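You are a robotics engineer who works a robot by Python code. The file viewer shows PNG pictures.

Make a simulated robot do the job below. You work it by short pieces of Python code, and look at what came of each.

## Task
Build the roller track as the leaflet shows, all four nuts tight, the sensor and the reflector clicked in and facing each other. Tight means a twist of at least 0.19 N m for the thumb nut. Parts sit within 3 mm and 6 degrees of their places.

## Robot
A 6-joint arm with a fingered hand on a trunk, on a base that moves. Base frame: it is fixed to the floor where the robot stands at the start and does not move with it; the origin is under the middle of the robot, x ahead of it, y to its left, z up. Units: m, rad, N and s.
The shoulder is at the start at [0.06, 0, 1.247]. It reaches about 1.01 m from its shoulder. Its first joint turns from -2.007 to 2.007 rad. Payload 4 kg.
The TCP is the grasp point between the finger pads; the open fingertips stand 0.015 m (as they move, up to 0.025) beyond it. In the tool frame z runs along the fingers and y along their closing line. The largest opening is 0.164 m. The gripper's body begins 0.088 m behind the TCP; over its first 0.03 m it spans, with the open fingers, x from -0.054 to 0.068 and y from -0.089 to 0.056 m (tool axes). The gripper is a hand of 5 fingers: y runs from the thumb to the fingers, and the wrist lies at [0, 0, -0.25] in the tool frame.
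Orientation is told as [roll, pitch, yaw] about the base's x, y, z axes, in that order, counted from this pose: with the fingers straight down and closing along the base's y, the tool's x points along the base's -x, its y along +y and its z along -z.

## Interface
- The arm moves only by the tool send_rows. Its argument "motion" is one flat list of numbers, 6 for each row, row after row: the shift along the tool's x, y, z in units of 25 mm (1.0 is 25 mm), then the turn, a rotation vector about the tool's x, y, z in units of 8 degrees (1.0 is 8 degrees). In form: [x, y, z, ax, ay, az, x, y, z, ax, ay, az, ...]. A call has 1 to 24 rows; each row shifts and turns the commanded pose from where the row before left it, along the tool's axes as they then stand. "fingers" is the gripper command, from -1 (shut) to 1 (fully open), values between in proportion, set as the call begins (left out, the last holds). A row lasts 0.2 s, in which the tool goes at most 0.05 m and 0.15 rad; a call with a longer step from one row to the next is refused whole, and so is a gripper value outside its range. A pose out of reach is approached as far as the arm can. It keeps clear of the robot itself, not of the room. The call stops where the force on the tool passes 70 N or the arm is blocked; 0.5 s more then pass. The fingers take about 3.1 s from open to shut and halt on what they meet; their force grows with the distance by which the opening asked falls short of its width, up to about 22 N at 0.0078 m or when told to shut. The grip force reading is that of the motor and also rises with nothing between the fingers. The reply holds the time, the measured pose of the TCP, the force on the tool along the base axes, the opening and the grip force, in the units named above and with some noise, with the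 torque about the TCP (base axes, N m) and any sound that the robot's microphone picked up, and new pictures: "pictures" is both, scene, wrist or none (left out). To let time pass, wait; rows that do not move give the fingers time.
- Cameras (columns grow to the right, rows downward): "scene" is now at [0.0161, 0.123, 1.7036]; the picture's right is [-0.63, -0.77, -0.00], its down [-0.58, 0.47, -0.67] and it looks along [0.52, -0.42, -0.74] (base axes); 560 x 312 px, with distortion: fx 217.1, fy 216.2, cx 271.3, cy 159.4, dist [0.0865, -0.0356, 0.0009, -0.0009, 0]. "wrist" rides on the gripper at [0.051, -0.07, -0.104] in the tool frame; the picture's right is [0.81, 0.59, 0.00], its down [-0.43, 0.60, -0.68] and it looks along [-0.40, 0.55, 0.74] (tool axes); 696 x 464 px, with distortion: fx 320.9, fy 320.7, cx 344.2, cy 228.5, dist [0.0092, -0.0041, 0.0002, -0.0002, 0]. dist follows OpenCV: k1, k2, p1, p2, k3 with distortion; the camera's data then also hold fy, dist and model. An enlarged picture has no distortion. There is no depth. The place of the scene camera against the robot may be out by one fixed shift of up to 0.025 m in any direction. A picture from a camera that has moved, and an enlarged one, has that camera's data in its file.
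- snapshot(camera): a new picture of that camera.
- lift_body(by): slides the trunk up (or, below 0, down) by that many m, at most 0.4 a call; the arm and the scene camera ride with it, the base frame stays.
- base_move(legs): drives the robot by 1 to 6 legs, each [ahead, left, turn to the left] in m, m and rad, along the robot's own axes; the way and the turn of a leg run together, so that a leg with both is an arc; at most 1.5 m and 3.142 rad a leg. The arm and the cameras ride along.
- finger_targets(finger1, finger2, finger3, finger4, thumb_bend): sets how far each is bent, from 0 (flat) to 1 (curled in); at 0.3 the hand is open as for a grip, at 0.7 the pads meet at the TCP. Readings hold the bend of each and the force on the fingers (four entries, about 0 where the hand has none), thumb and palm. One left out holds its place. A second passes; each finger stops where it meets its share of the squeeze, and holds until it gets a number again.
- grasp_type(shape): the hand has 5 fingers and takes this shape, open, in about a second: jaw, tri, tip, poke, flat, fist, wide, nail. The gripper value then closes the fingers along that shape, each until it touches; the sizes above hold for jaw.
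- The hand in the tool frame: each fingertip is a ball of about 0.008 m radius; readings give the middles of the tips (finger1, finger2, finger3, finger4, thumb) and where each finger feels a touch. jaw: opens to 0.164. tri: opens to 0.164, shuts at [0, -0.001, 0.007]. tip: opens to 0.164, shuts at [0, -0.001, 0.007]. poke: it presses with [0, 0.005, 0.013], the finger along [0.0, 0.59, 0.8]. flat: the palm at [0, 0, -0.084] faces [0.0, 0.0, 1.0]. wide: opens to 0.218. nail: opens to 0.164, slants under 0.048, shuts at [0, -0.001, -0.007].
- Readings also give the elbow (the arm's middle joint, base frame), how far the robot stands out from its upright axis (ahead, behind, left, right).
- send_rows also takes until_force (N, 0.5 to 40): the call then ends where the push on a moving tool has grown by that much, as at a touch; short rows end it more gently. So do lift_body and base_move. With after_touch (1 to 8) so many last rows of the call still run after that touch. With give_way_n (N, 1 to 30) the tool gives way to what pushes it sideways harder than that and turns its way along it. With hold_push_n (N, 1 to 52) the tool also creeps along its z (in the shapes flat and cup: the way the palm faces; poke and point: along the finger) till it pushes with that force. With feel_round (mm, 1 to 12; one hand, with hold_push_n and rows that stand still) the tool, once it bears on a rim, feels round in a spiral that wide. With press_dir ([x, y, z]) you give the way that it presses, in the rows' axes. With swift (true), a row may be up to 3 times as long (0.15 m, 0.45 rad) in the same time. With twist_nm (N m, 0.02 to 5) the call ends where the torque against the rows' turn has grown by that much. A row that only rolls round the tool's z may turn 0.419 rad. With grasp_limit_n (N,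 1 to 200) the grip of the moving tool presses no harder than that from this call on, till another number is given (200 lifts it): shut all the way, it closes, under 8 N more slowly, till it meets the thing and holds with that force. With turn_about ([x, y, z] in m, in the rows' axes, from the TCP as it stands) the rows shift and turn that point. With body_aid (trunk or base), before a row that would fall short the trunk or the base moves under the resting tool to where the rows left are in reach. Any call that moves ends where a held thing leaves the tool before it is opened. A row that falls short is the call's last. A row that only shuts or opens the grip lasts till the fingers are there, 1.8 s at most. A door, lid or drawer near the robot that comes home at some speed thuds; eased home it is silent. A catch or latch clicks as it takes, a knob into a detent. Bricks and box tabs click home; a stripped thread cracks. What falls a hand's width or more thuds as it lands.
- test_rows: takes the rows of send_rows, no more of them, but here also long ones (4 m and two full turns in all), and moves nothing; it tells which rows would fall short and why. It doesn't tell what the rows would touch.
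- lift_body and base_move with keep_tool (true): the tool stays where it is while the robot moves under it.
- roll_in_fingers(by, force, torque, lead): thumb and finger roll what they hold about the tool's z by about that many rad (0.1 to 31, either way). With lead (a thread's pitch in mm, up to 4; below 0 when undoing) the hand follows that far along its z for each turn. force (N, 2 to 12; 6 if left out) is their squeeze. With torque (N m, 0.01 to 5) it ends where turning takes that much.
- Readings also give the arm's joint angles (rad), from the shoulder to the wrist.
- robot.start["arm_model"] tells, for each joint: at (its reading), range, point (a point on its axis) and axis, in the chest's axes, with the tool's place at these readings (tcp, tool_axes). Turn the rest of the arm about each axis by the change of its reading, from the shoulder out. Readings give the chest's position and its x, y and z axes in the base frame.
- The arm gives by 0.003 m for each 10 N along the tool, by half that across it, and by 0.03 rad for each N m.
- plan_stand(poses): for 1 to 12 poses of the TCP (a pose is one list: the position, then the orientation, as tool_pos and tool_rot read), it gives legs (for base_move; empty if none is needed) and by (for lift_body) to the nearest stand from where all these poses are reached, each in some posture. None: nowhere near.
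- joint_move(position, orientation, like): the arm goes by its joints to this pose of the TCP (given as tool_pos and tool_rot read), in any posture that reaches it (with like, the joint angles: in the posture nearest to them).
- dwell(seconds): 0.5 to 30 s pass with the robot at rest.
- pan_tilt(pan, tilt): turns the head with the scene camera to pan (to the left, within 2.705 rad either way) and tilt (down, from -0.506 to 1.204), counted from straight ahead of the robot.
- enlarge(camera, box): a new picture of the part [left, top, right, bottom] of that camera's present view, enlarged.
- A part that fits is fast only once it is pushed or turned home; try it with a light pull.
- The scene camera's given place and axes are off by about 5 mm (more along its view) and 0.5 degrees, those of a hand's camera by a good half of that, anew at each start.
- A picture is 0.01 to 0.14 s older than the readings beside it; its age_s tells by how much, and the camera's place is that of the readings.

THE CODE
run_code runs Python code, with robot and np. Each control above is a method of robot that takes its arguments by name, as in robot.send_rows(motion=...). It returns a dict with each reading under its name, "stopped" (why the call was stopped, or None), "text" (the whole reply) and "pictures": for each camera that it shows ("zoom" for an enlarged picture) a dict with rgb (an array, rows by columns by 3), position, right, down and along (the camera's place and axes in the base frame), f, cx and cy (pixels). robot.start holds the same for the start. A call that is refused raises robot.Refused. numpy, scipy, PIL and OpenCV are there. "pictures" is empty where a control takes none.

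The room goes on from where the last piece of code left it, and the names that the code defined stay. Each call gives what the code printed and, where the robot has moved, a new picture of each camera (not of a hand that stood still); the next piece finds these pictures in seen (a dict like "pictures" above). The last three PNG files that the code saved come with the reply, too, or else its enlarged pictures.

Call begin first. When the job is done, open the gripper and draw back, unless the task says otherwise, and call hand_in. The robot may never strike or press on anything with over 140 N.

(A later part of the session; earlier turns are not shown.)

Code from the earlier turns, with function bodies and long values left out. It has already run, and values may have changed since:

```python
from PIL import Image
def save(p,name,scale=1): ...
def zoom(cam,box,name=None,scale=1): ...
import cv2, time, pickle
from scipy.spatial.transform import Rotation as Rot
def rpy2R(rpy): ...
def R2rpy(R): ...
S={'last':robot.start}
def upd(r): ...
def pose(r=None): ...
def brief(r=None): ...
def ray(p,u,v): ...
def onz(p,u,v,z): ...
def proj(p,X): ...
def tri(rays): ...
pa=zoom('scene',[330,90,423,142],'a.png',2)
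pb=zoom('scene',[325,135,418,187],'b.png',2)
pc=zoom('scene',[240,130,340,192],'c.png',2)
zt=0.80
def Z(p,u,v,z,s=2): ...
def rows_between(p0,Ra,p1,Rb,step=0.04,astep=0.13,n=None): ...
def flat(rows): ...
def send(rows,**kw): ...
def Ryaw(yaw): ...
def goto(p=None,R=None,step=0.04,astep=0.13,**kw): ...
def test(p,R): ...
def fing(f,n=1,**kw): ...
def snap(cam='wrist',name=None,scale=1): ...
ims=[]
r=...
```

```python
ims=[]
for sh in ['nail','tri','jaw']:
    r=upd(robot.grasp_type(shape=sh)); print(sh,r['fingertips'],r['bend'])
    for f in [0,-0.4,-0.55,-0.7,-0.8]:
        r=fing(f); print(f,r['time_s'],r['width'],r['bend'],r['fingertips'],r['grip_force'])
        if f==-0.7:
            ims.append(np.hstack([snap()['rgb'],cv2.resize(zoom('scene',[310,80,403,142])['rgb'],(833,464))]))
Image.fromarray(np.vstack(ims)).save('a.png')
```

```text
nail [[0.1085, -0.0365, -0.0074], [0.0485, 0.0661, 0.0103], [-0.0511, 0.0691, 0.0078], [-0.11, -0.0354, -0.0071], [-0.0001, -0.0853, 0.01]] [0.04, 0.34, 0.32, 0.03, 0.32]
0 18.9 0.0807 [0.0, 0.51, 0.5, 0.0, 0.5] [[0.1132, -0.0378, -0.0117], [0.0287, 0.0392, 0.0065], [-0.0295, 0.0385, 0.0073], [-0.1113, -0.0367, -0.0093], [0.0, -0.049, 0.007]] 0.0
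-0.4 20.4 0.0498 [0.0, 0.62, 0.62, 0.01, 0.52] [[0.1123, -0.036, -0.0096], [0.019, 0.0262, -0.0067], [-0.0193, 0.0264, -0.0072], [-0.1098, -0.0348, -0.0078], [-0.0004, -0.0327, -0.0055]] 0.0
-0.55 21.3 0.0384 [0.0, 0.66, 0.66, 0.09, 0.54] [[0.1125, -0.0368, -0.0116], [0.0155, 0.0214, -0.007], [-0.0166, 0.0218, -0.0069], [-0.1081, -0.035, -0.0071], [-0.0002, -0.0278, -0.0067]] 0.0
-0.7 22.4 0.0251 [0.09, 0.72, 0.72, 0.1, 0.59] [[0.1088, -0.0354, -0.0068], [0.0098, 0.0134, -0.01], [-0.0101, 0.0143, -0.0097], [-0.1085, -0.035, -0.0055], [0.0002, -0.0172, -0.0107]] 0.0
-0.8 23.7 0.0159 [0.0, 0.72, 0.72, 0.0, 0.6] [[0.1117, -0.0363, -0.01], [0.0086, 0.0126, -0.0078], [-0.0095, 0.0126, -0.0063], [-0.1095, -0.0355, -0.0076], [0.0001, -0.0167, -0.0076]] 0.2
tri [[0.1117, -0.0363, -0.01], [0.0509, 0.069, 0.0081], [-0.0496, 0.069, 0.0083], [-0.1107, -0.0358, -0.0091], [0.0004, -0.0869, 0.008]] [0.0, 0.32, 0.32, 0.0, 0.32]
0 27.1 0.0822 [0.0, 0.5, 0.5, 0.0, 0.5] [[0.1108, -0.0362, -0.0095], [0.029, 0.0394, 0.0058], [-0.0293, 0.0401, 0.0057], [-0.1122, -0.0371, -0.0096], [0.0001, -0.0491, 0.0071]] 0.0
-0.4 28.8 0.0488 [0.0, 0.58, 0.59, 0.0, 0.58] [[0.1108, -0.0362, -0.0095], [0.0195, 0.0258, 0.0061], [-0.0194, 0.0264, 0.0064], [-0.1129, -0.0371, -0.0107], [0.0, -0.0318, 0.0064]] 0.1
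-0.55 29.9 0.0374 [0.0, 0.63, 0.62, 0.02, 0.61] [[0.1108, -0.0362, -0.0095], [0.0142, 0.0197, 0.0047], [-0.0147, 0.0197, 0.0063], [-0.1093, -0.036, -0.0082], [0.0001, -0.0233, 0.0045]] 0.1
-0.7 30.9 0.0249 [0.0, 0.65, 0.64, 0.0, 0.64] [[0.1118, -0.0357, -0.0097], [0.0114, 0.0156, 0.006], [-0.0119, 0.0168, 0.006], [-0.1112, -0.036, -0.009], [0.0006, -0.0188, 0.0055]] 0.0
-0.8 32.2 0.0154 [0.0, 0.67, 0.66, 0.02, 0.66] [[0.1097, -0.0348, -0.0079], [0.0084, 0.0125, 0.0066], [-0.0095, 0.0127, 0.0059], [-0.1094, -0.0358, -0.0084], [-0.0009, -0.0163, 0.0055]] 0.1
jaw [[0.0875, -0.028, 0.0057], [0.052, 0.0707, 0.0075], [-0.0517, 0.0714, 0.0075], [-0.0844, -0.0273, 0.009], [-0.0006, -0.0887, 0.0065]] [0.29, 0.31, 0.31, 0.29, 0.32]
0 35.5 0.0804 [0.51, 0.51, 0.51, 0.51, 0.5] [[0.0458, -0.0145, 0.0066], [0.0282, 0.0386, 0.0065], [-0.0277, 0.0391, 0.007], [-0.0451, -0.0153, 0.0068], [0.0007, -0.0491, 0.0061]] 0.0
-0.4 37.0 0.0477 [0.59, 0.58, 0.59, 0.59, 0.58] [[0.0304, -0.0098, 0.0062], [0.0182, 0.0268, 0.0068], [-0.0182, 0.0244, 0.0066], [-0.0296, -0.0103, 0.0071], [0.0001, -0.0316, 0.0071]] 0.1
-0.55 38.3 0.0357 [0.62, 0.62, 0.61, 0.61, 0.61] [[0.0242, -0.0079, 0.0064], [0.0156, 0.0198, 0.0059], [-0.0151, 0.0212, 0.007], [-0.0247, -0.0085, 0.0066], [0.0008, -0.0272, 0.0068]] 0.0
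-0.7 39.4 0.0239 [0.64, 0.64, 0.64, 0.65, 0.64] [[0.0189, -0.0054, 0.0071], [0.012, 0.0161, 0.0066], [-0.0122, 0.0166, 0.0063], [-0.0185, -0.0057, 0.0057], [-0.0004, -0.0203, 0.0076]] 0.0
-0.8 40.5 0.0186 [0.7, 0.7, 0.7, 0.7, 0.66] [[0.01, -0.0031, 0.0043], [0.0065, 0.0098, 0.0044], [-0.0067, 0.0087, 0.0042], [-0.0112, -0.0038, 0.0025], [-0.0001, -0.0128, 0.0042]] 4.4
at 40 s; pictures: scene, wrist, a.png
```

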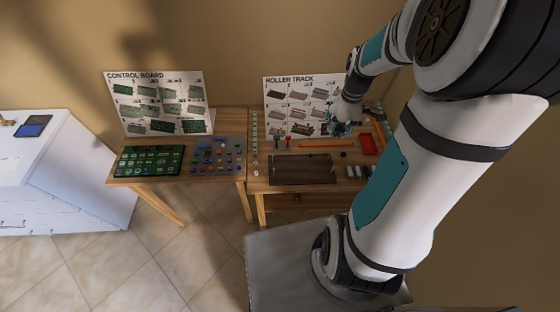

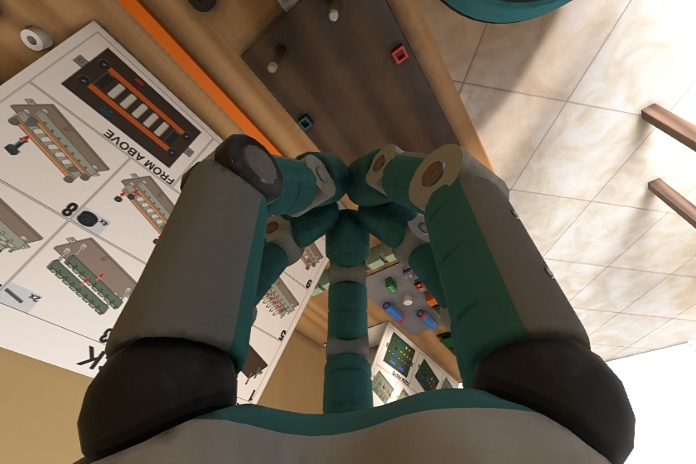

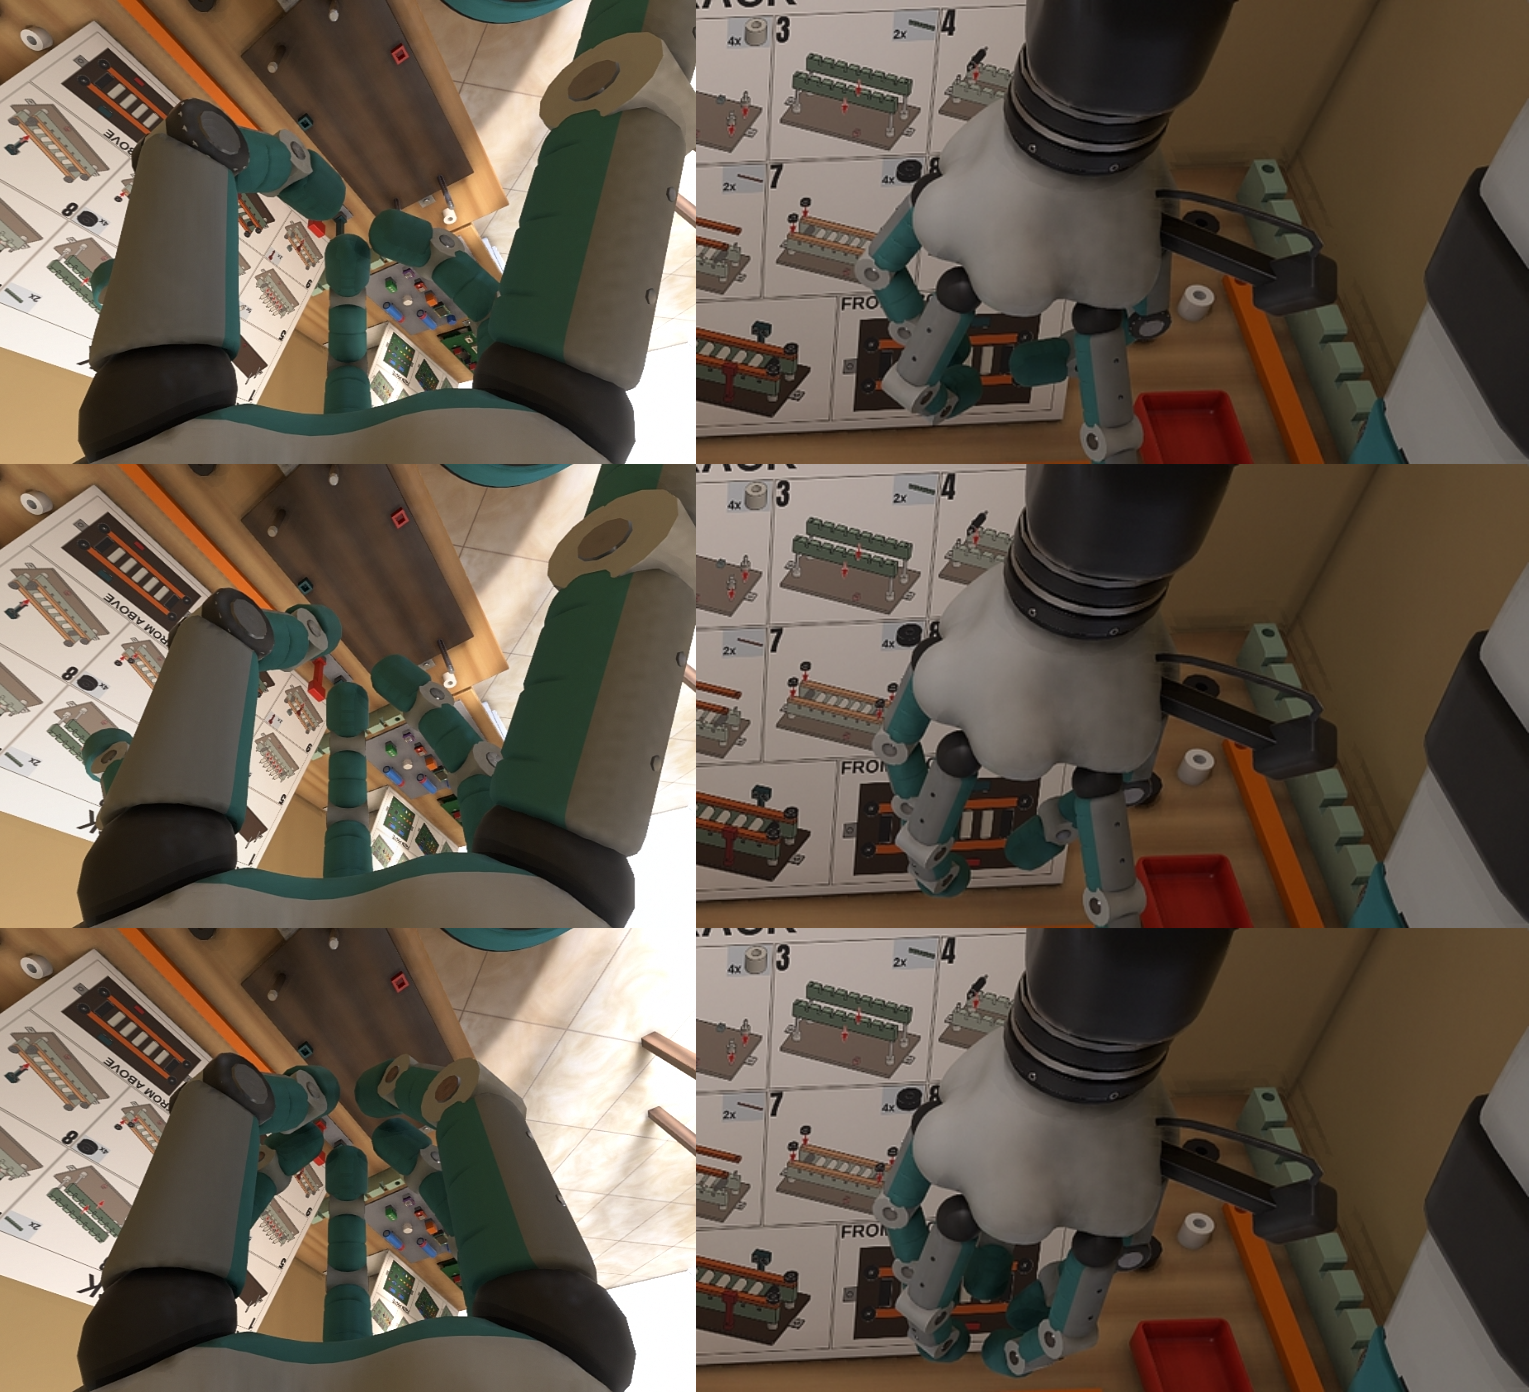

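```python
r=upd(robot.grasp_type(shape='tri'))
r=robot.snapshot(camera='wrist'); print(r.keys()); print(r['text'])
def camR(p): return np.stack([p['right'],p['down'],p['along']],1).astype(float)
for i in range(5):
    r=upd(robot.dwell(seconds=0.5)); p=snap(); t,R=pose(r)
    print(r['tool_pos'],r['tool_rot'],r['ft_force'],r['wrist_torque'],p['position'],R.T@(p['position']-t),(R.T@camR(p)).T.ravel())
p=zoom('wrist',[290,150,406,227]); print({k:v for k,v in p.items() if k!='rgb'},p['rgb'].shape)
```

```text
dict_keys(['stopped', 'text', 'taken', 'pictures'])
taken
[0.4492, -0.1492, 1.0988] [-0.001, 0.002, -0.162] [0.6, 0.5, -0.1] [0.0, 0.02, -0.02] [ 0.3879 -0.2108  1.2032] [ 0.0508 -0.0708 -0.1042] [ 0.8096  0.587   0.0008 -0.4309  0.5952 -0.6782 -0.3986  0.5488  0.7349]
[0.4492, -0.1492, 1.0988] [-0.001, 0.002, -0.162] [0.0, 0.4, 0.4] [0.01, 0.0, -0.03] [ 0.3879 -0.2108  1.2032] [ 0.0508 -0.0708 -0.1042] [ 0.8096  0.587   0.0007 -0.431   0.5953 -0.6782 -0.3985  0.5487  0.7349]
[0.4492, -0.1492, 1.0988] [-0.001, 0.002, -0.162] [-0.6, 1.0, -0.4] [0.0, -0.01, -0.03] [ 0.3879 -0.2108  1.2032] [ 0.0508 -0.0708 -0.1042] [ 0.8096  0.587   0.0007 -0.431   0.5953 -0.6782 -0.3985  0.5487  0.7349]
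[0.4492, -0.1492, 1.0988] [-0.001, 0.002, -0.162] [0.1, 0.5, 0.2] [0.02, 0.04, -0.02] [ 0.3879 -0.2108  1.2032] [ 0.0508 -0.0708 -0.1042] [ 0.8096  0.587   0.0008 -0.4309  0.5952 -0.6782 -0.3985  0.5487  0.7349]
[0.4492, -0.1492, 1.0988] [-0.001, 0.002, -0.162] [-1.2, 0.1, 1.0] [0.04, 0.02, 0.0] [ 0.3879 -0.2108  1.2032] [ 0.0508 -0.0708 -0.1042] [ 0.8096  0.587   0.0008 -0.4309  0.5952 -0.6782 -0.3985  0.5487  0.7349]
{'position': array([ 0.3879, -0.2108,  1.2032]), 'right': array([-0.7043,  0.7099,  0.0002]), 'down': array([0.5227, 0.5184, 0.6767]), 'along': array([ 0.4802,  0.4768, -0.7362]), 'f': 1915.7, 'cx': 325.3, 'cy': 468.5, 'age_s': 0.029} (460, 696, 3)
at 44 s; pictures: scene, wrist, 070_zoom.png
```

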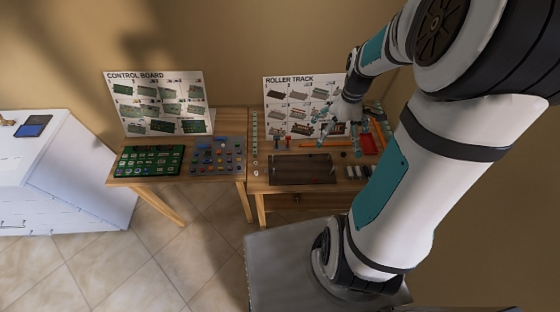

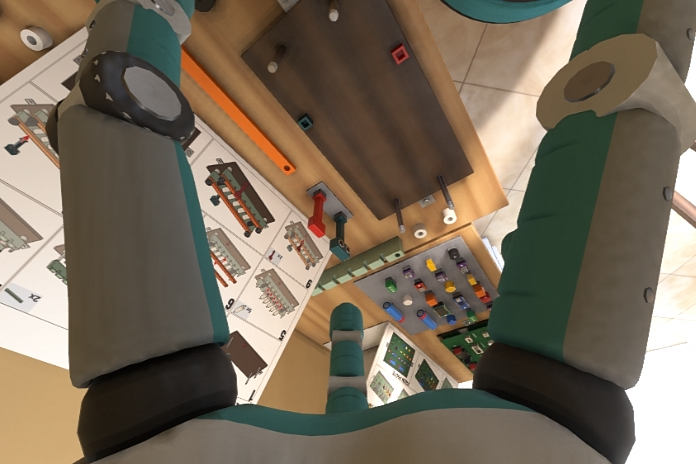

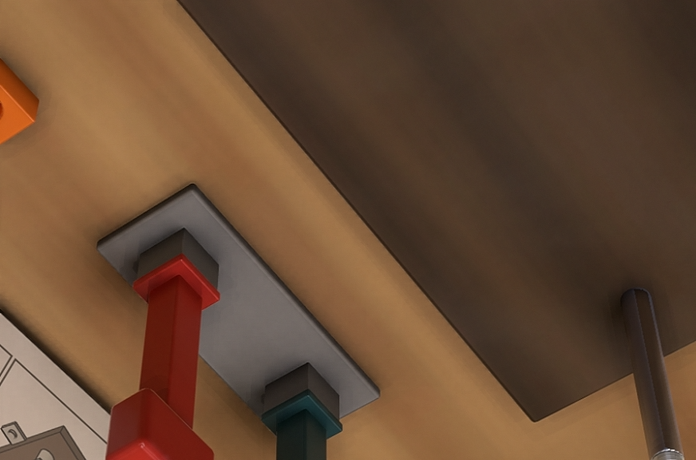

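```python
def mosaic(cam='wrist',box=None,k=3):
    W,H=(696,464) if cam=='wrist' else (560,312)
    F0,cx0,cy0=(320.9,344.2,228.5) if cam=='wrist' else (217.1,271.3,159.4)
    if box is None: box=[0,0,W,H]
    l,t,rr,b=box
    tw,th=W/k,H/k
    nx=int(np.ceil((rr-l)/(tw*0.94))); ny=int(np.ceil((b-t)/(th*0.94)))
    if rr-l<=tw: nx=1
    if b-t<=th: ny=1
    xs=np.linspace(l,rr-tw,nx) if nx>1 else [min(max(0,(l+rr-tw)/2),W-tw)]
    ys=np.linspace(t,b-th,ny) if ny>1 else [min(max(0,(t+b-th)/2),H-th)]
    f=F0*k; cx=(cx0-l)*k; cy=(cy0-t)*k
    out=np.zeros((int((b-t)*k),int((rr-l)*k),3),np.uint8)
    for y in ys:
        for x in xs:
            p=zoom(cam,[x,y,x+tw,y+th])
            s=f/p['f']; M=np.array([[s,0,cx-s*p['cx']],[0,s,cy-s*p['cy']]])
            w=cv2.warpAffine(p['rgb'],M,out.shape[1::-1],flags=cv2.INTER_CUBIC)
            m=np.zeros(p['rgb'].shape[:2],np.uint8); m[2:-2,2:-2]=255
            m=cv2.warpAffine(m,M,out.shape[1::-1],flags=cv2.INTER_NEAREST)>0
            out[m]=w[m]
    q={kk:p[kk] for kk in('position','right','down','along')}
    q.update(f=f,cx=cx,cy=cy,rgb=out,cam=cam,tool=pose(),joints=S['last']['joint angles'])
    return q
t0=time.time()
V=[]
V.append(mosaic('wrist',[150,0,600,420],3)); print(time.time()-t0)
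save(V[-1],'a.png')
r=goto([0.46,-0.07,1.0],-0.9); brief()
V.append(mosaic('wrist',[150,0,600,420],3)); save(V[-1],'b.png')
```

```text
7.565893650054932
t 45.6 pos [0.4597, -0.0691, 1.0004] rot [-0.001, -0.001, -0.905] F [0.5, 0.6, 0.2] T [-0.03, 0.0, 0.0] w 0.1636 g 0.1 stop None
at 46 s; pictures: scene, wrist, a.png, b.png
```

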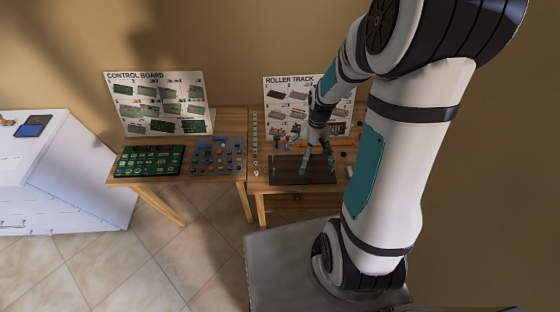

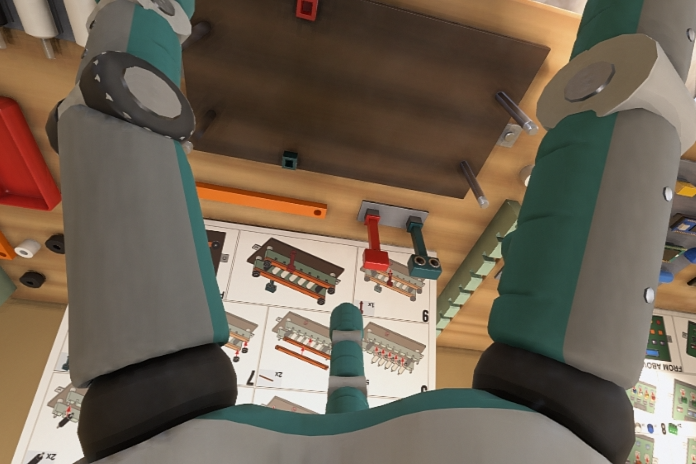

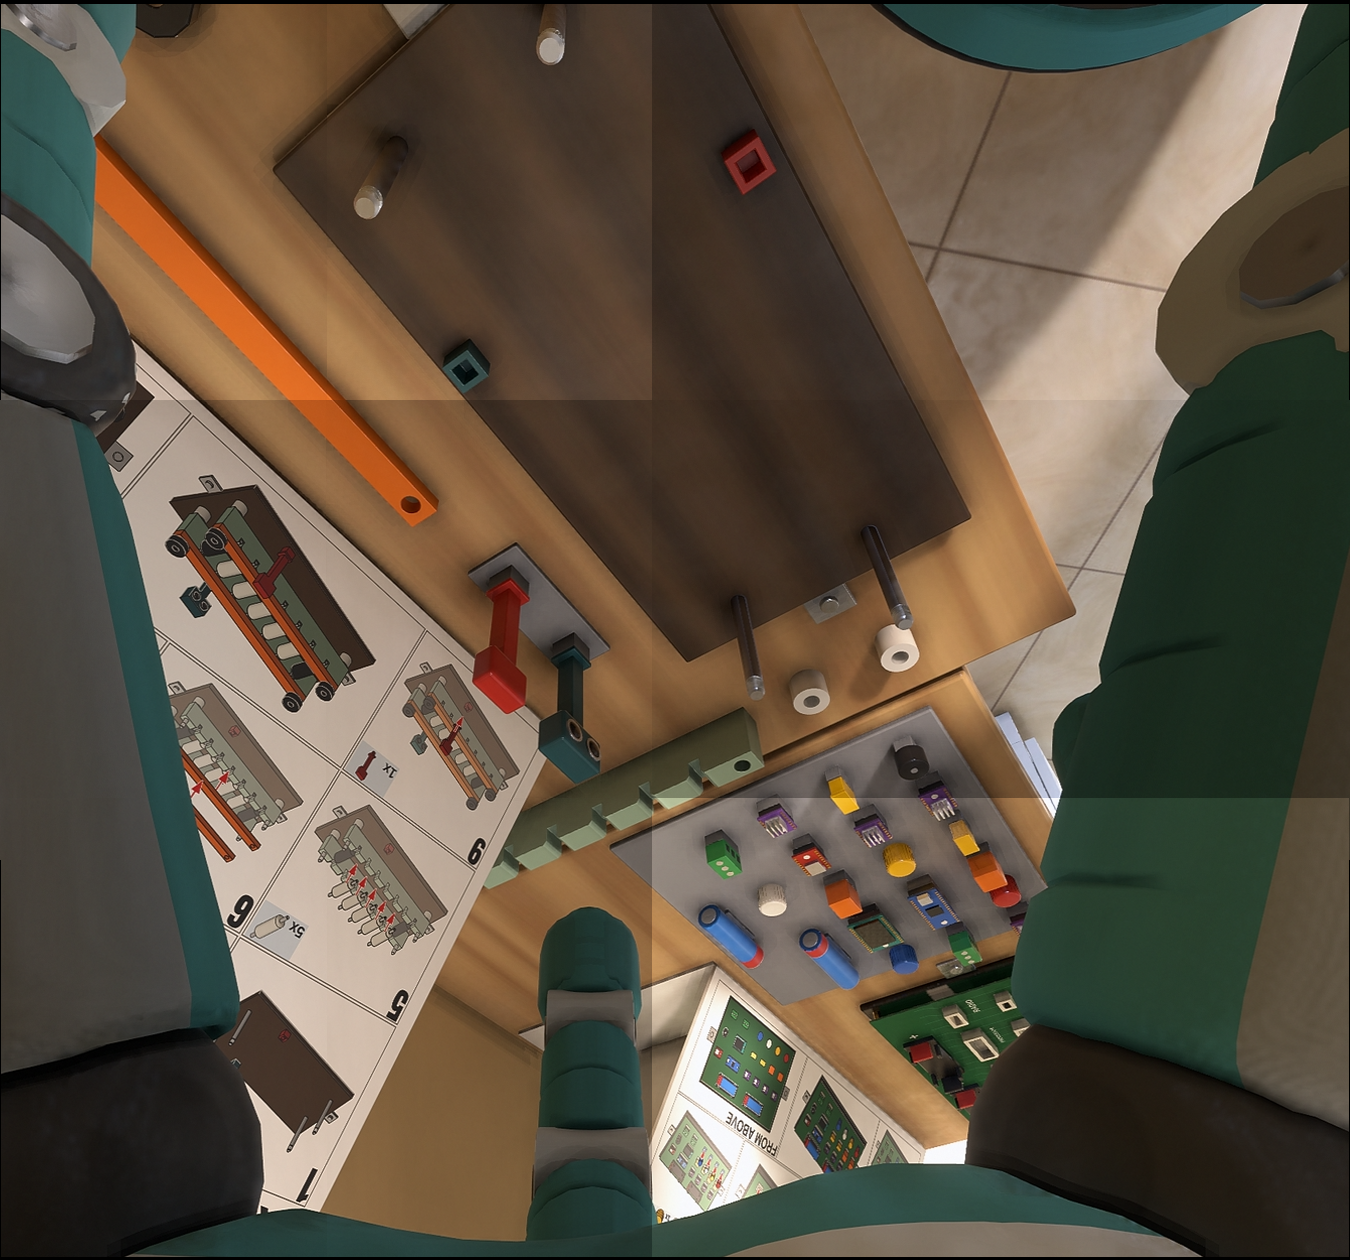

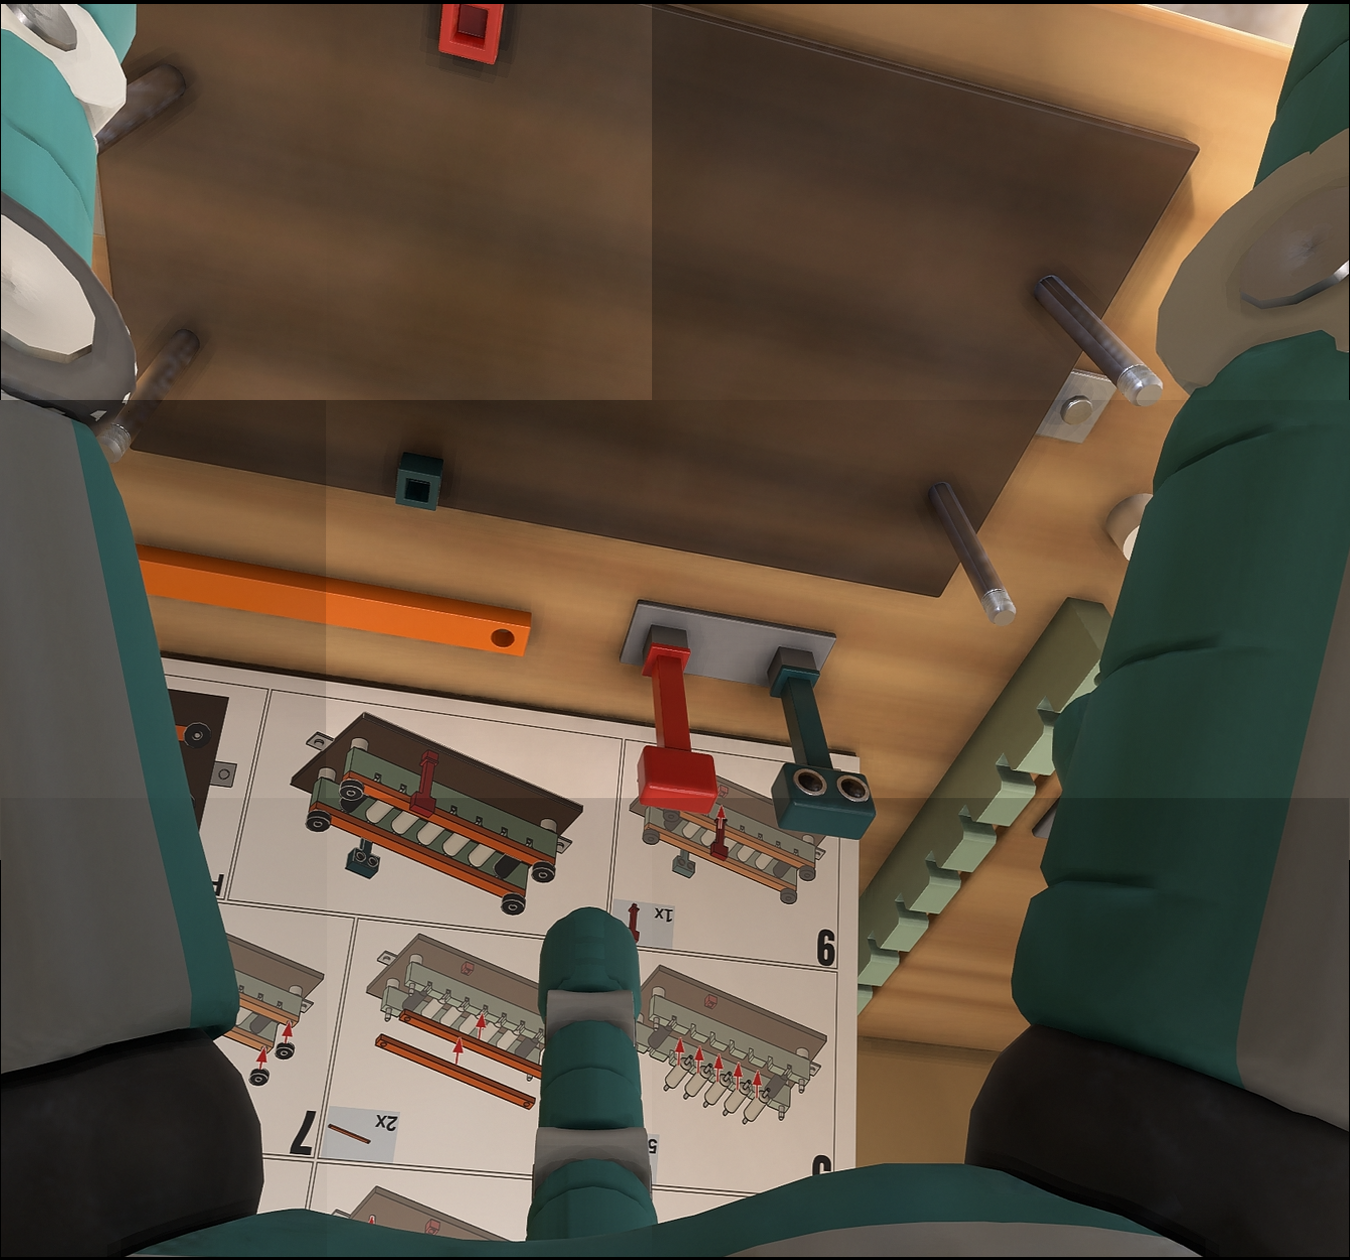

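```python
def Rt(yaw,rx=0,ry=0): return Ryaw(yaw)@Rot.from_rotvec([rx,ry,0]).as_matrix()
views=[([0.47,-0.12,1.02],Rt(-0.5,0,0)),([0.47,-0.05,1.02],Rt(-1.2,0,0)),([0.47,0.0,1.02],Rt(-1.7,0,0)),([0.48,0.03,1.04],Rt(-2.1,0,0)),
       ([0.46,-0.05,1.05],Rt(-1.3,0.3,0.2)),([0.46,-0.12,1.05],Rt(-1.0,0.25,-0.2)),([0.44,-0.12,1.0],Rt(-0.8,-0.15,0.2)),([0.46,-0.2,1.04],Rt(-0.3,0.3,0.25)),([0.47,-0.25,1.03],Rt(0.1,0,0)),([0.47,-0.25,1.03],Rt(-0.9,0,0))]
for p_,R_ in views:
    r=goto(p_,R_); brief()
    if r['stopped']: break
    V.append(mosaic('wrist',[150,0,560,410],2))
ims=[cv2.resize(v['rgb'],(410,410),interpolation=cv2.INTER_AREA) for v in V[2:]]
while len(ims)<12: ims.append(ims[0]*0)
Image.fromarray(np.vstack([np.hstack(ims[i:i+4]) for i in (0,4,8)])).save('a.png')
```

```text
t 46.8 pos [0.4703, -0.1217, 1.0215] rot [0.007, 0.002, -0.491] F [0.0, -0.9, -0.4] T [0.02, 0.02, -0.01] w 0.1636 g 0.1 stop None
t 48.6 pos [0.47, -0.0492, 1.0203] rot [0.001, -0.006, -1.201] F [-0.6, 0.0, -0.2] T [-0.01, 0.01, 0.01] w 0.1636 g 0.1 stop None
t 49.8 pos [0.4693, -0.001, 1.0197] rot [-0.005, -0.001, -1.704] F [0.4, 0.3, -0.3] T [0.0, 0.0, 0.0] w 0.1636 g 0.0 stop None
t 51.2 pos [0.4821, 0.0301, 1.0389] rot [0.002, 0.001, -2.097] F [-0.4, -1.1, -0.9] T [-0.01, -0.01, 0.0] w 0.1636 g 0.1 stop None
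t 53.0 pos [0.4593, -0.0486, 1.0505] rot [-0.304, 0.203, -1.327] F [0.3, 0.5, -0.1] T [-0.04, 0.0, 0.02] w 0.1636 g 0.1 stop None
t 54.3 pos [0.4582, -0.1199, 1.0503] rot [-0.252, -0.203, -0.98] F [-0.5, 0.2, -1.0] T [0.01, 0.0, 0.01] w 0.1636 g 0.1 stop None
t 55.9 pos [0.443, -0.1215, 0.9991] rot [0.148, 0.198, -0.783] F [-0.7, 0.3, -0.6] T [-0.03, 0.01, 0.0] w 0.1636 g 0.1 stop None
t 57.6 pos [0.4578, -0.2003, 1.0383] rot [-0.304, 0.25, -0.335] F [1.3, 0.0, 0.3] T [0.03, 0.02, 0.01] w 0.1636 g 0.0 stop None
t 59.1 pos [0.4685, -0.2504, 1.0319] rot [-0.005, -0.004, 0.098] F [-0.8, -0.4, -0.4] T [-0.03, -0.03, 0.02] w 0.1636 g 0.1 stop None
t 61.1 pos [0.4721, -0.2493, 1.0311] rot [0.004, 0.003, -0.903] F [-0.1, 0.4, 1.3] T [-0.03, -0.01, -0.04] w 0.1636 g 0.0 stop None
at 61 s; pictures: scene, wrist, a.png
```

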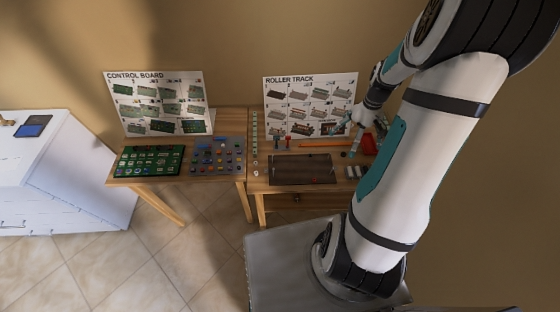

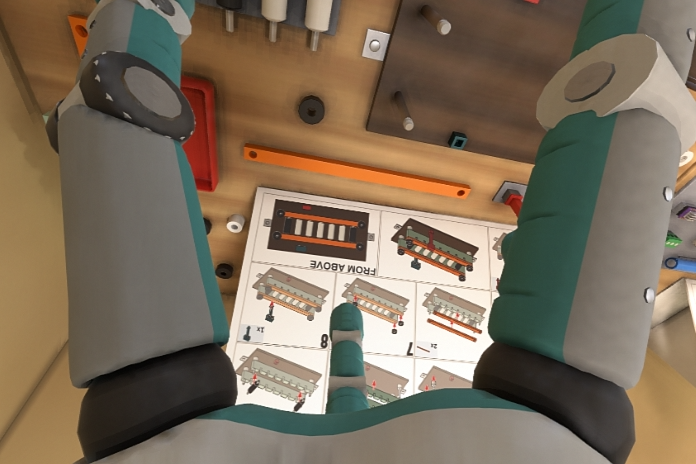

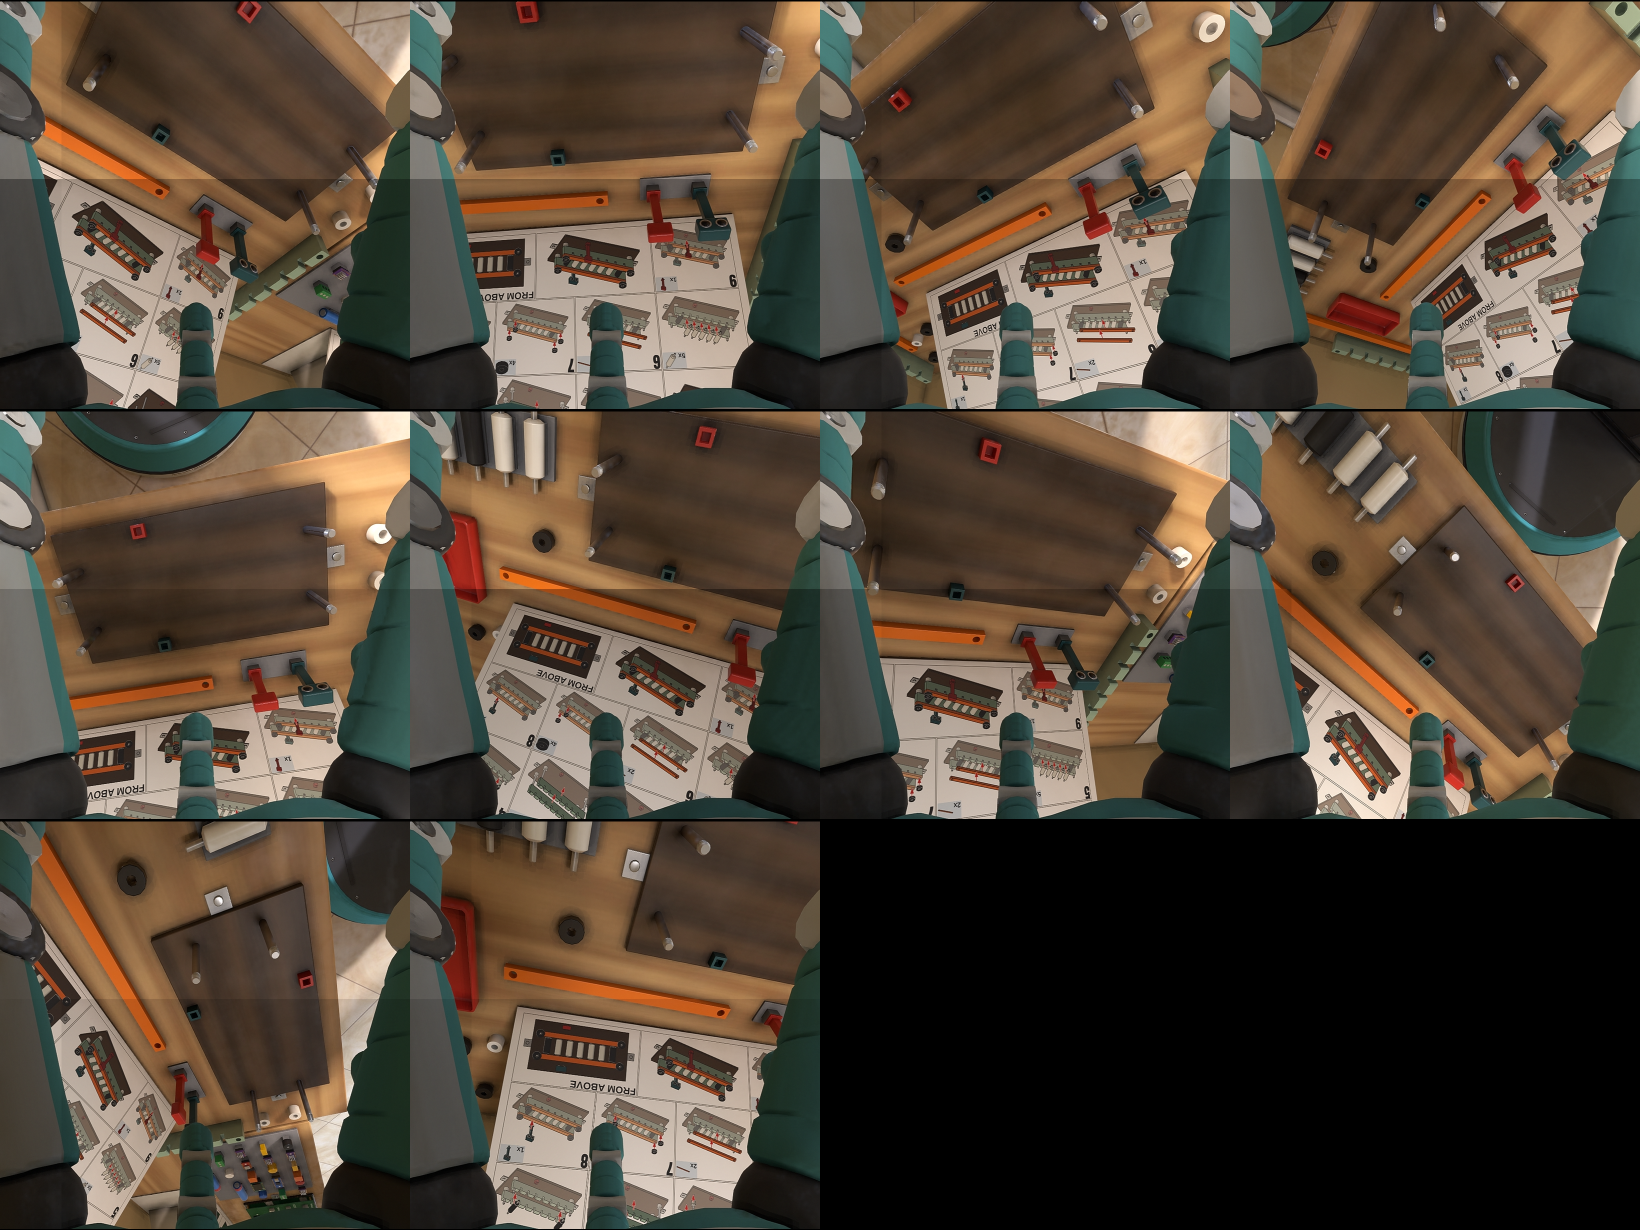

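```python
from scipy.optimize import least_squares
from scipy.sparse import lil_matrix
for v in V:
    t,R=v['tool']; print(R.T@(v['position']-t)*1000, Rot.from_matrix(R.T@camR(v)).as_rotvec()*1000)
sift=cv2.SIFT_create(4000,contrastThreshold=0.02)
def feats(v):
    g=cv2.cvtColor(v['rgb'],cv2.COLOR_RGB2GRAY)
    k,d=sift.detectAndCompute(g,None)
    uv=np.array([x.pt for x in k])
    # to base-pixel coordinates, mask the hand
    b=(uv-[v['cx'],v['cy']])/v['f']*320.9+[344.2,228.5]
    poly=np.array([[200,0],[200,140],[238,350],[245,400],[318,400],[322,295],[370,295],[378,380],[465,380],[480,300],[505,220],[530,90],[560,40],[560,0]],np.float32)
    ok=np.array([cv2.pointPolygonTest(poly,(float(a),float(c)),False)>0 for a,c in b])
    return uv[ok],d[ok]
FE=[feats(v) for v in V]
print([len(f[0]) for f in FE])
def dirs(v,uv):
    c=np.c_[(uv[:,0]-v['cx'])/v['f'],(uv[:,1]-v['cy'])/v['f'],np.ones(len(uv))]
    d=c@camR(v).T; return d/np.linalg.norm(d,axis=1)[:,None]
bf=cv2.BFMatcher()
par={}
def find(a):
    while par.setdefault(a,a)!=a: a=par[a]
    return a
for i in range(len(V)):
    for j in range(i+1,len(V)):
        m=bf.knnMatch(FE[i][1],FE[j][1],k=2)
        m=[a for a,b in m if a.distance<0.75*b.distance]
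        if len(m)<8: continue
        ia=np.array([a.queryIdx for a in m]); ib=np.array([a.trainIdx for a in m])
        da=dirs(V[i],FE[i][0][ia]); db=dirs(V[j],FE[j][0][ib])
        n=np.cross(da,db); dist=np.abs(n@(V[j]['position']-V[i]['position']))/np.linalg.norm(n,axis=1)
        ok=dist<0.008
        if ok.sum()<8: continue
        H,inl=cv2.findHomography(FE[i][0][ia[ok]],FE[j][0][ib[ok]],cv2.RANSAC,2.0)
        if H is None or inl.sum()<8: continue
        for a,b in zip(ia[ok][inl.ravel()>0],ib[ok][inl.ravel()>0]): par[find((i,a))]=find((j,b))
tr={}
for a in list(par): tr.setdefault(find(a),[]).append(a)
tracks=[t for t in tr.values() if len(t)>=3 and len(set(i for i,_ in t))==len(t)]
print(len(tracks),np.bincount([i for t in tracks for i,_ in t]))
```

```text
[  50.7705  -70.7849 -104.2279] [-720.0028 -234.3454  597.333 ]
[  50.7572  -70.529  -105.3803] [-717.6386 -233.163   598.0221]
[  51.4288  -69.7473 -104.4881] [-718.1104 -235.7329  600.4067]
[  52.1248  -70.398  -103.8851] [-717.6394 -232.7674  598.5421]
[  52.0199  -71.5786 -105.0955] [-720.8439 -232.9275  600.776 ]
[  52.0104  -72.4947 -105.2932] [-718.7964 -234.423   598.9313]
[  50.6716  -71.5696 -103.9003] [-717.4693 -230.7865  600.7305]
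[  51.2084  -70.6822 -103.383 ] [-720.4846 -233.7172  599.4064]
[  53.2925  -69.3417 -104.5042] [-719.1687 -233.165   599.562 ]
[  51.99    -72.1498 -105.3685] [-717.2754 -232.4798  599.159 ]
[  50.8241  -69.9369 -103.2557] [-719.8684 -232.9126  599.0359]
[  50.9042  -70.3583 -103.53  ] [-722.0899 -234.4178  600.6279]
[1534, 1088, 751, 904, 897, 877, 691, 900, 818, 490, 833, 965]
482 [193 211 182 294 236 178 144 227 200  70 105 209]
at 61 s; pictures: none, as the robot has not moved
```

```python
obs=[(i,k,*FE[i][0][a]) for k,t in enumerate(tracks) for i,a in t]
obs=np.array(obs); oi=obs[:,0].astype(int); ok_=obs[:,1].astype(int)
X0=np.array([tri([(V[i]['position'],dirs(V[i],FE[i][0][a:a+1])[0]) for i,a in t])[0] for t in tracks])
nV=len(V)
CP=np.array([v['position'] for v in V]); CR=np.array([camR(v) for v in V])
CR=np.array([Rot.from_matrix(r).as_matrix() for r in CR])
FF=np.array([v['f'] for v in V]); CC=np.array([[v['cx'],v['cy']] for v in V])
def unpack(x):
    return x[:7],x[7:7+6*nV].reshape(nV,6),x[7+6*nV:].reshape(-1,3)
def cams(h,e):
    P=CP+np.einsum('nij,nj->ni',CR,h[:3]+e[:,:3])
    R=CR@Rot.from_rotvec(h[3:6]+e[:,3:]).as_matrix()
    return P,R
def res(x,sp,sr):
    h,e,X=unpack(x); P,R=cams(h,e)
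    c=np.einsum('nji,nj->ni',R[oi],X[ok_]-P[oi])
    uv=c[:,:2]/c[:,2:]*FF[oi,None]*(1+h[6])+CC[oi]
    return np.r_[(uv-obs[:,2:]).ravel()/0.4,(e[:,:3]/sp).ravel(),(e[:,3:]/sr).ravel(),h[:3]/0.003,h[3:6]/0.006,h[6]/0.003]
def solveBA(sp,sr,x0=None):
    if x0 is None: x0=np.r_[np.zeros(7+6*nV),X0.ravel()]
    x=x0.copy(); no=len(obs)
    for it in range(12):
        r0=res(x,sp,sr); J=np.zeros((len(r0),len(x)))
        for k in range(7+6*nV):
            xx=x.copy(); xx[k]+=1e-6; J[:,k]=(res(xx,sp,sr)-r0)/1e-6
        for a in range(3):
            xx=x.copy(); xx[7+6*nV+a::3]+=1e-6; d=(res(xx,sp,sr)-r0)/1e-6
            rows=np.arange(2*no); J[rows,7+6*nV+3*np.repeat(ok_,2)+a]=d[:2*no]
        w=np.ones(len(r0))
        if it>1:
            e=np.linalg.norm(r0[:2*no].reshape(-1,2),axis=1); w[:2*no]=np.repeat(1/(1+(e/2)**2),2)
        A=J.T@(J*w[:,None]); x-=np.linalg.solve(A+1e-6*np.eye(len(x)),J.T@(w*r0))
    cov=np.linalg.inv(A)
    r0=res(x,sp,sr)
    return x,np.sqrt(np.diag(cov))[:7],np.median(np.abs(r0[:2*no]))*0.4
for sp,sr in[(0.0007,0.0015),(0.0001,0.0002)]:
    x,sd,med=solveBA(sp,sr); h,e,X=unpack(x)
    print('h',h*1000,'sd',sd*1000,'med px',med); print(e*1000)
```

```text
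h [-0.9919  3.0457 -2.821   2.5135  0.1243 -1.1745 -0.6575] sd [0.6258 0.9289 1.2516 0.9518 1.6808 2.1072 1.4698] med px 0.07792160061697473
[[ 0.3187  0.374  -0.7418  0.1617 -0.0685  0.8802]
 [ 0.4901 -0.0386 -0.0257  0.2454 -0.1157 -0.4619]
 [ 0.0574  0.1067  0.1826 -0.6136  0.8697 -0.1001]
 [-0.6288  0.2282  0.1592 -0.2129 -0.7482  0.3562]
 [ 0.6743 -0.4269  0.4019  0.2263  0.6967 -1.4031]
 [ 0.4067  0.3963  0.539   0.1887  0.211   0.8409]
 [-0.2022 -0.6092 -0.3272  0.2869 -0.3584 -0.3085]
 [-0.1423  0.1335 -0.0949  0.0062 -0.0442  0.4126]
 [-1.0147 -0.7974 -0.6062  0.4479 -0.1905  0.8402]
 [ 0.0616  0.538   0.4523 -0.4786 -0.0985  0.1352]
 [-0.364   0.7092  0.0833 -0.6252 -0.7588 -0.7306]
 [ 0.2892 -0.4479 -0.1762  0.5242  0.6132 -0.5346]]
h [-0.724   3.0625 -3.0159  2.6052 -1.3057 -1.4953 -2.1478] sd [0.1839 0.2252 0.487  0.3298 0.4564 0.4754 1.1468] med px 0.09194009447321605
[[ 0.2318  0.0655 -0.1884 -0.2248  0.3485  0.1508]
 [ 0.3076 -0.0467  0.1097  0.172   0.3773 -0.4544]
 [ 0.2868  0.1818  0.1599 -0.2527  0.4805 -0.1324]
 [-0.5477  0.2677  0.1816 -0.3766 -0.8615  0.2385]
 [ 0.5707 -0.2852  0.1336  0.3036  0.9057 -0.7926]
 [ 0.2141  0.4053  0.0449 -0.4375  0.3237  0.515 ]
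 [-0.1803 -0.3828 -0.1159  0.5395 -0.2915  0.1582]
 [-0.2058  0.1038 -0.0207 -0.1456 -0.2941  0.3188]
 [-0.6956 -0.5723 -0.2262  0.7491 -0.9791  0.594 ]
 [ 0.0533  0.1209  0.0144 -0.1794  0.0774 -0.0364]
 [-0.2354  0.4429 -0.0251 -0.6105 -0.4116 -0.2587]
 [ 0.1997 -0.2975 -0.0714  0.4659  0.3234 -0.3024]]
at 61 s; pictures: none, as the robot has not moved
```

```python
x,sd,med=solveBA(0.0004,0.0005); h,e,X=unpack(x); print(h*1000,sd*1000)
HE=h.copy(); HE[6]=0
PB,RB=cams(h,e)
def setcam(v,P,R):
    v['position']=np.array(P); v['right'],v['down'],v['along']=R[:,0].copy(),R[:,1].copy(),R[:,2].copy()
for i,v in enumerate(V):
    v['raw']=(CP[i].copy(),CR[i].copy()); setcam(v,PB[i],RB[i])
TC=np.array([v['tool'][1].T@(v['position']-v['tool'][0]) for v in V]); print(TC.mean(0)*1000,TC.std(0)*1000)
TR=Rot.from_matrix([v['tool'][1].T@camR(v) for v in V]); print((TR.mean().inv()*TR).as_rotvec().std(0)*1000)
CAM_T=TC.mean(0); CAM_R=TR.mean().as_matrix()
# leaflet plane
c=np.median(X,0); best=None
rng=np.random.default_rng(0)
for _ in range(200):
    a,b,d=X[rng.choice(len(X),3,replace=False)]; n=np.cross(b-a,d-a); n/=np.linalg.norm(n); inl=np.abs((X-a)@n)<0.001
    if best is None or inl.sum()>best.sum(): best=inl
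c=X[best].mean(0); n=np.linalg.svd(X[best]-c)[2][2]; print(best.sum(),c,n,np.std((X[best]-c)@n), np.degrees(np.arctan2(n[1],n[0])),np.degrees(np.arcsin(n[2])))
LEAF=(c,n)
def T2(*a):
    X_,r_=tri([ray(v,u,w) for v,u,w in a]); return X_,np.round(np.array(r_)*1000,2)
print('plate FL',T2((V[0],970,517),(V[1],1199,150)))
print('plate BL',T2((V[0],688,661),(V[1],939,596)))
print('plate BR',T2((V[0],274,171),(V[1],132,447)))
print('stud FL',T2((V[0],904,620),(V[1],1149,393)))
print('stud BL',T2((V[0],757,691),(V[1],1004,613)))
print('teal',T2((V[0],465,372),(V[1],418,490)))
print('bar hole',T2((V[0],410,504),(V[1],503,637)))
print('leaf corner',onz(V[1],858,757,0.80))
```

```text
[-0.846   3.0634 -3.2038  2.5167 -0.5126 -1.5013 -1.1358] [0.3657 0.5638 0.8291 0.4764 0.9031 1.2029 1.3059]
[  50.7642  -71.2291 -108.7972] [0.7731 0.8171 0.6965]
[1.5488 0.8311 0.9911]
462 [ 0.7049 -0.1182  0.8862] [ 0.8566 -0.1346 -0.4982] 0.00035388945427935456 -8.930576617257612 -29.88101114584246
plate FL (array([0.437 , 0.1015, 0.8086]), array([0.35, 0.35]))
plate BL (array([0.5924, 0.0723, 0.8117]), array([0.17, 0.17]))
plate BR (array([ 0.5418, -0.2223,  0.811 ]), array([0.24, 0.24]))
stud FL (array([0.476 , 0.0729, 0.88  ]), array([0.86, 0.86]))
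stud BL (array([0.5464, 0.0594, 0.8814]), array([0.46, 0.46]))
teal (array([ 0.5469, -0.1232,  0.8234]), array([0.02, 0.02]))
bar hole (array([ 0.6213, -0.0963,  0.8104]), array([0.01, 0.01]))
leaf corner [0.6956 0.0675 0.8   ]
at 61 s; pictures: none, as the robot has not moved
```

```python
def corr(p):
    if p.get('corr'): return p
    R=Rot.from_matrix(camR(p)).as_matrix(); P=np.array(p['position'],float)
    p['raw']=(P,R)
    setcam(p,P+R@HE[:3],R@Rot.from_rotvec(HE[3:6]).as_matrix()); p['corr']=True
    p['tool']=pose()
    return p
def wm(box=[150,0,560,410],k=2): return corr(mosaic('wrist',box,k))
def wz(box): return corr(zoom('wrist',box))
TH=np.radians(-9.9); O=np.array([0.4895,-0.0605,0.0])
def mkT():
    global RT
    RT=Rot.from_euler('z',TH).as_matrix()
mkT()
def tb(u,v,z): return O+RT@np.array([u,v,z])
def bt(P): return (np.array(P)-O)@RT
goto(tb(0.03,-0.27,1.08),Rt(-1.45)); brief()
W1=wm([150,0,560,410],3); save(W1,'a.png')
goto(tb(0.12,-0.33,1.16),Rt(-1.2,0.3,0.2)); brief()
W2=wm([150,0,560,410],3); save(W2,'b.png')
```

```text
t 63.1 pos [0.4724, -0.3303, 1.0786] rot [-0.002, 0.0, -1.451] F [0.3, -0.4, 0.4] T [0.02, 0.04, 0.02] w 0.1636 g 0.1 stop None
t 64.2 pos [0.5235, -0.3812, 1.1319] rot [-0.199, 0.119, -1.297] F [-0.3, 0.6, -0.4] T [-0.03, -0.03, 0.0] w 0.1636 g 0.2 stop None
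at 64 s; pictures: scene, wrist, a.png, b.png
```

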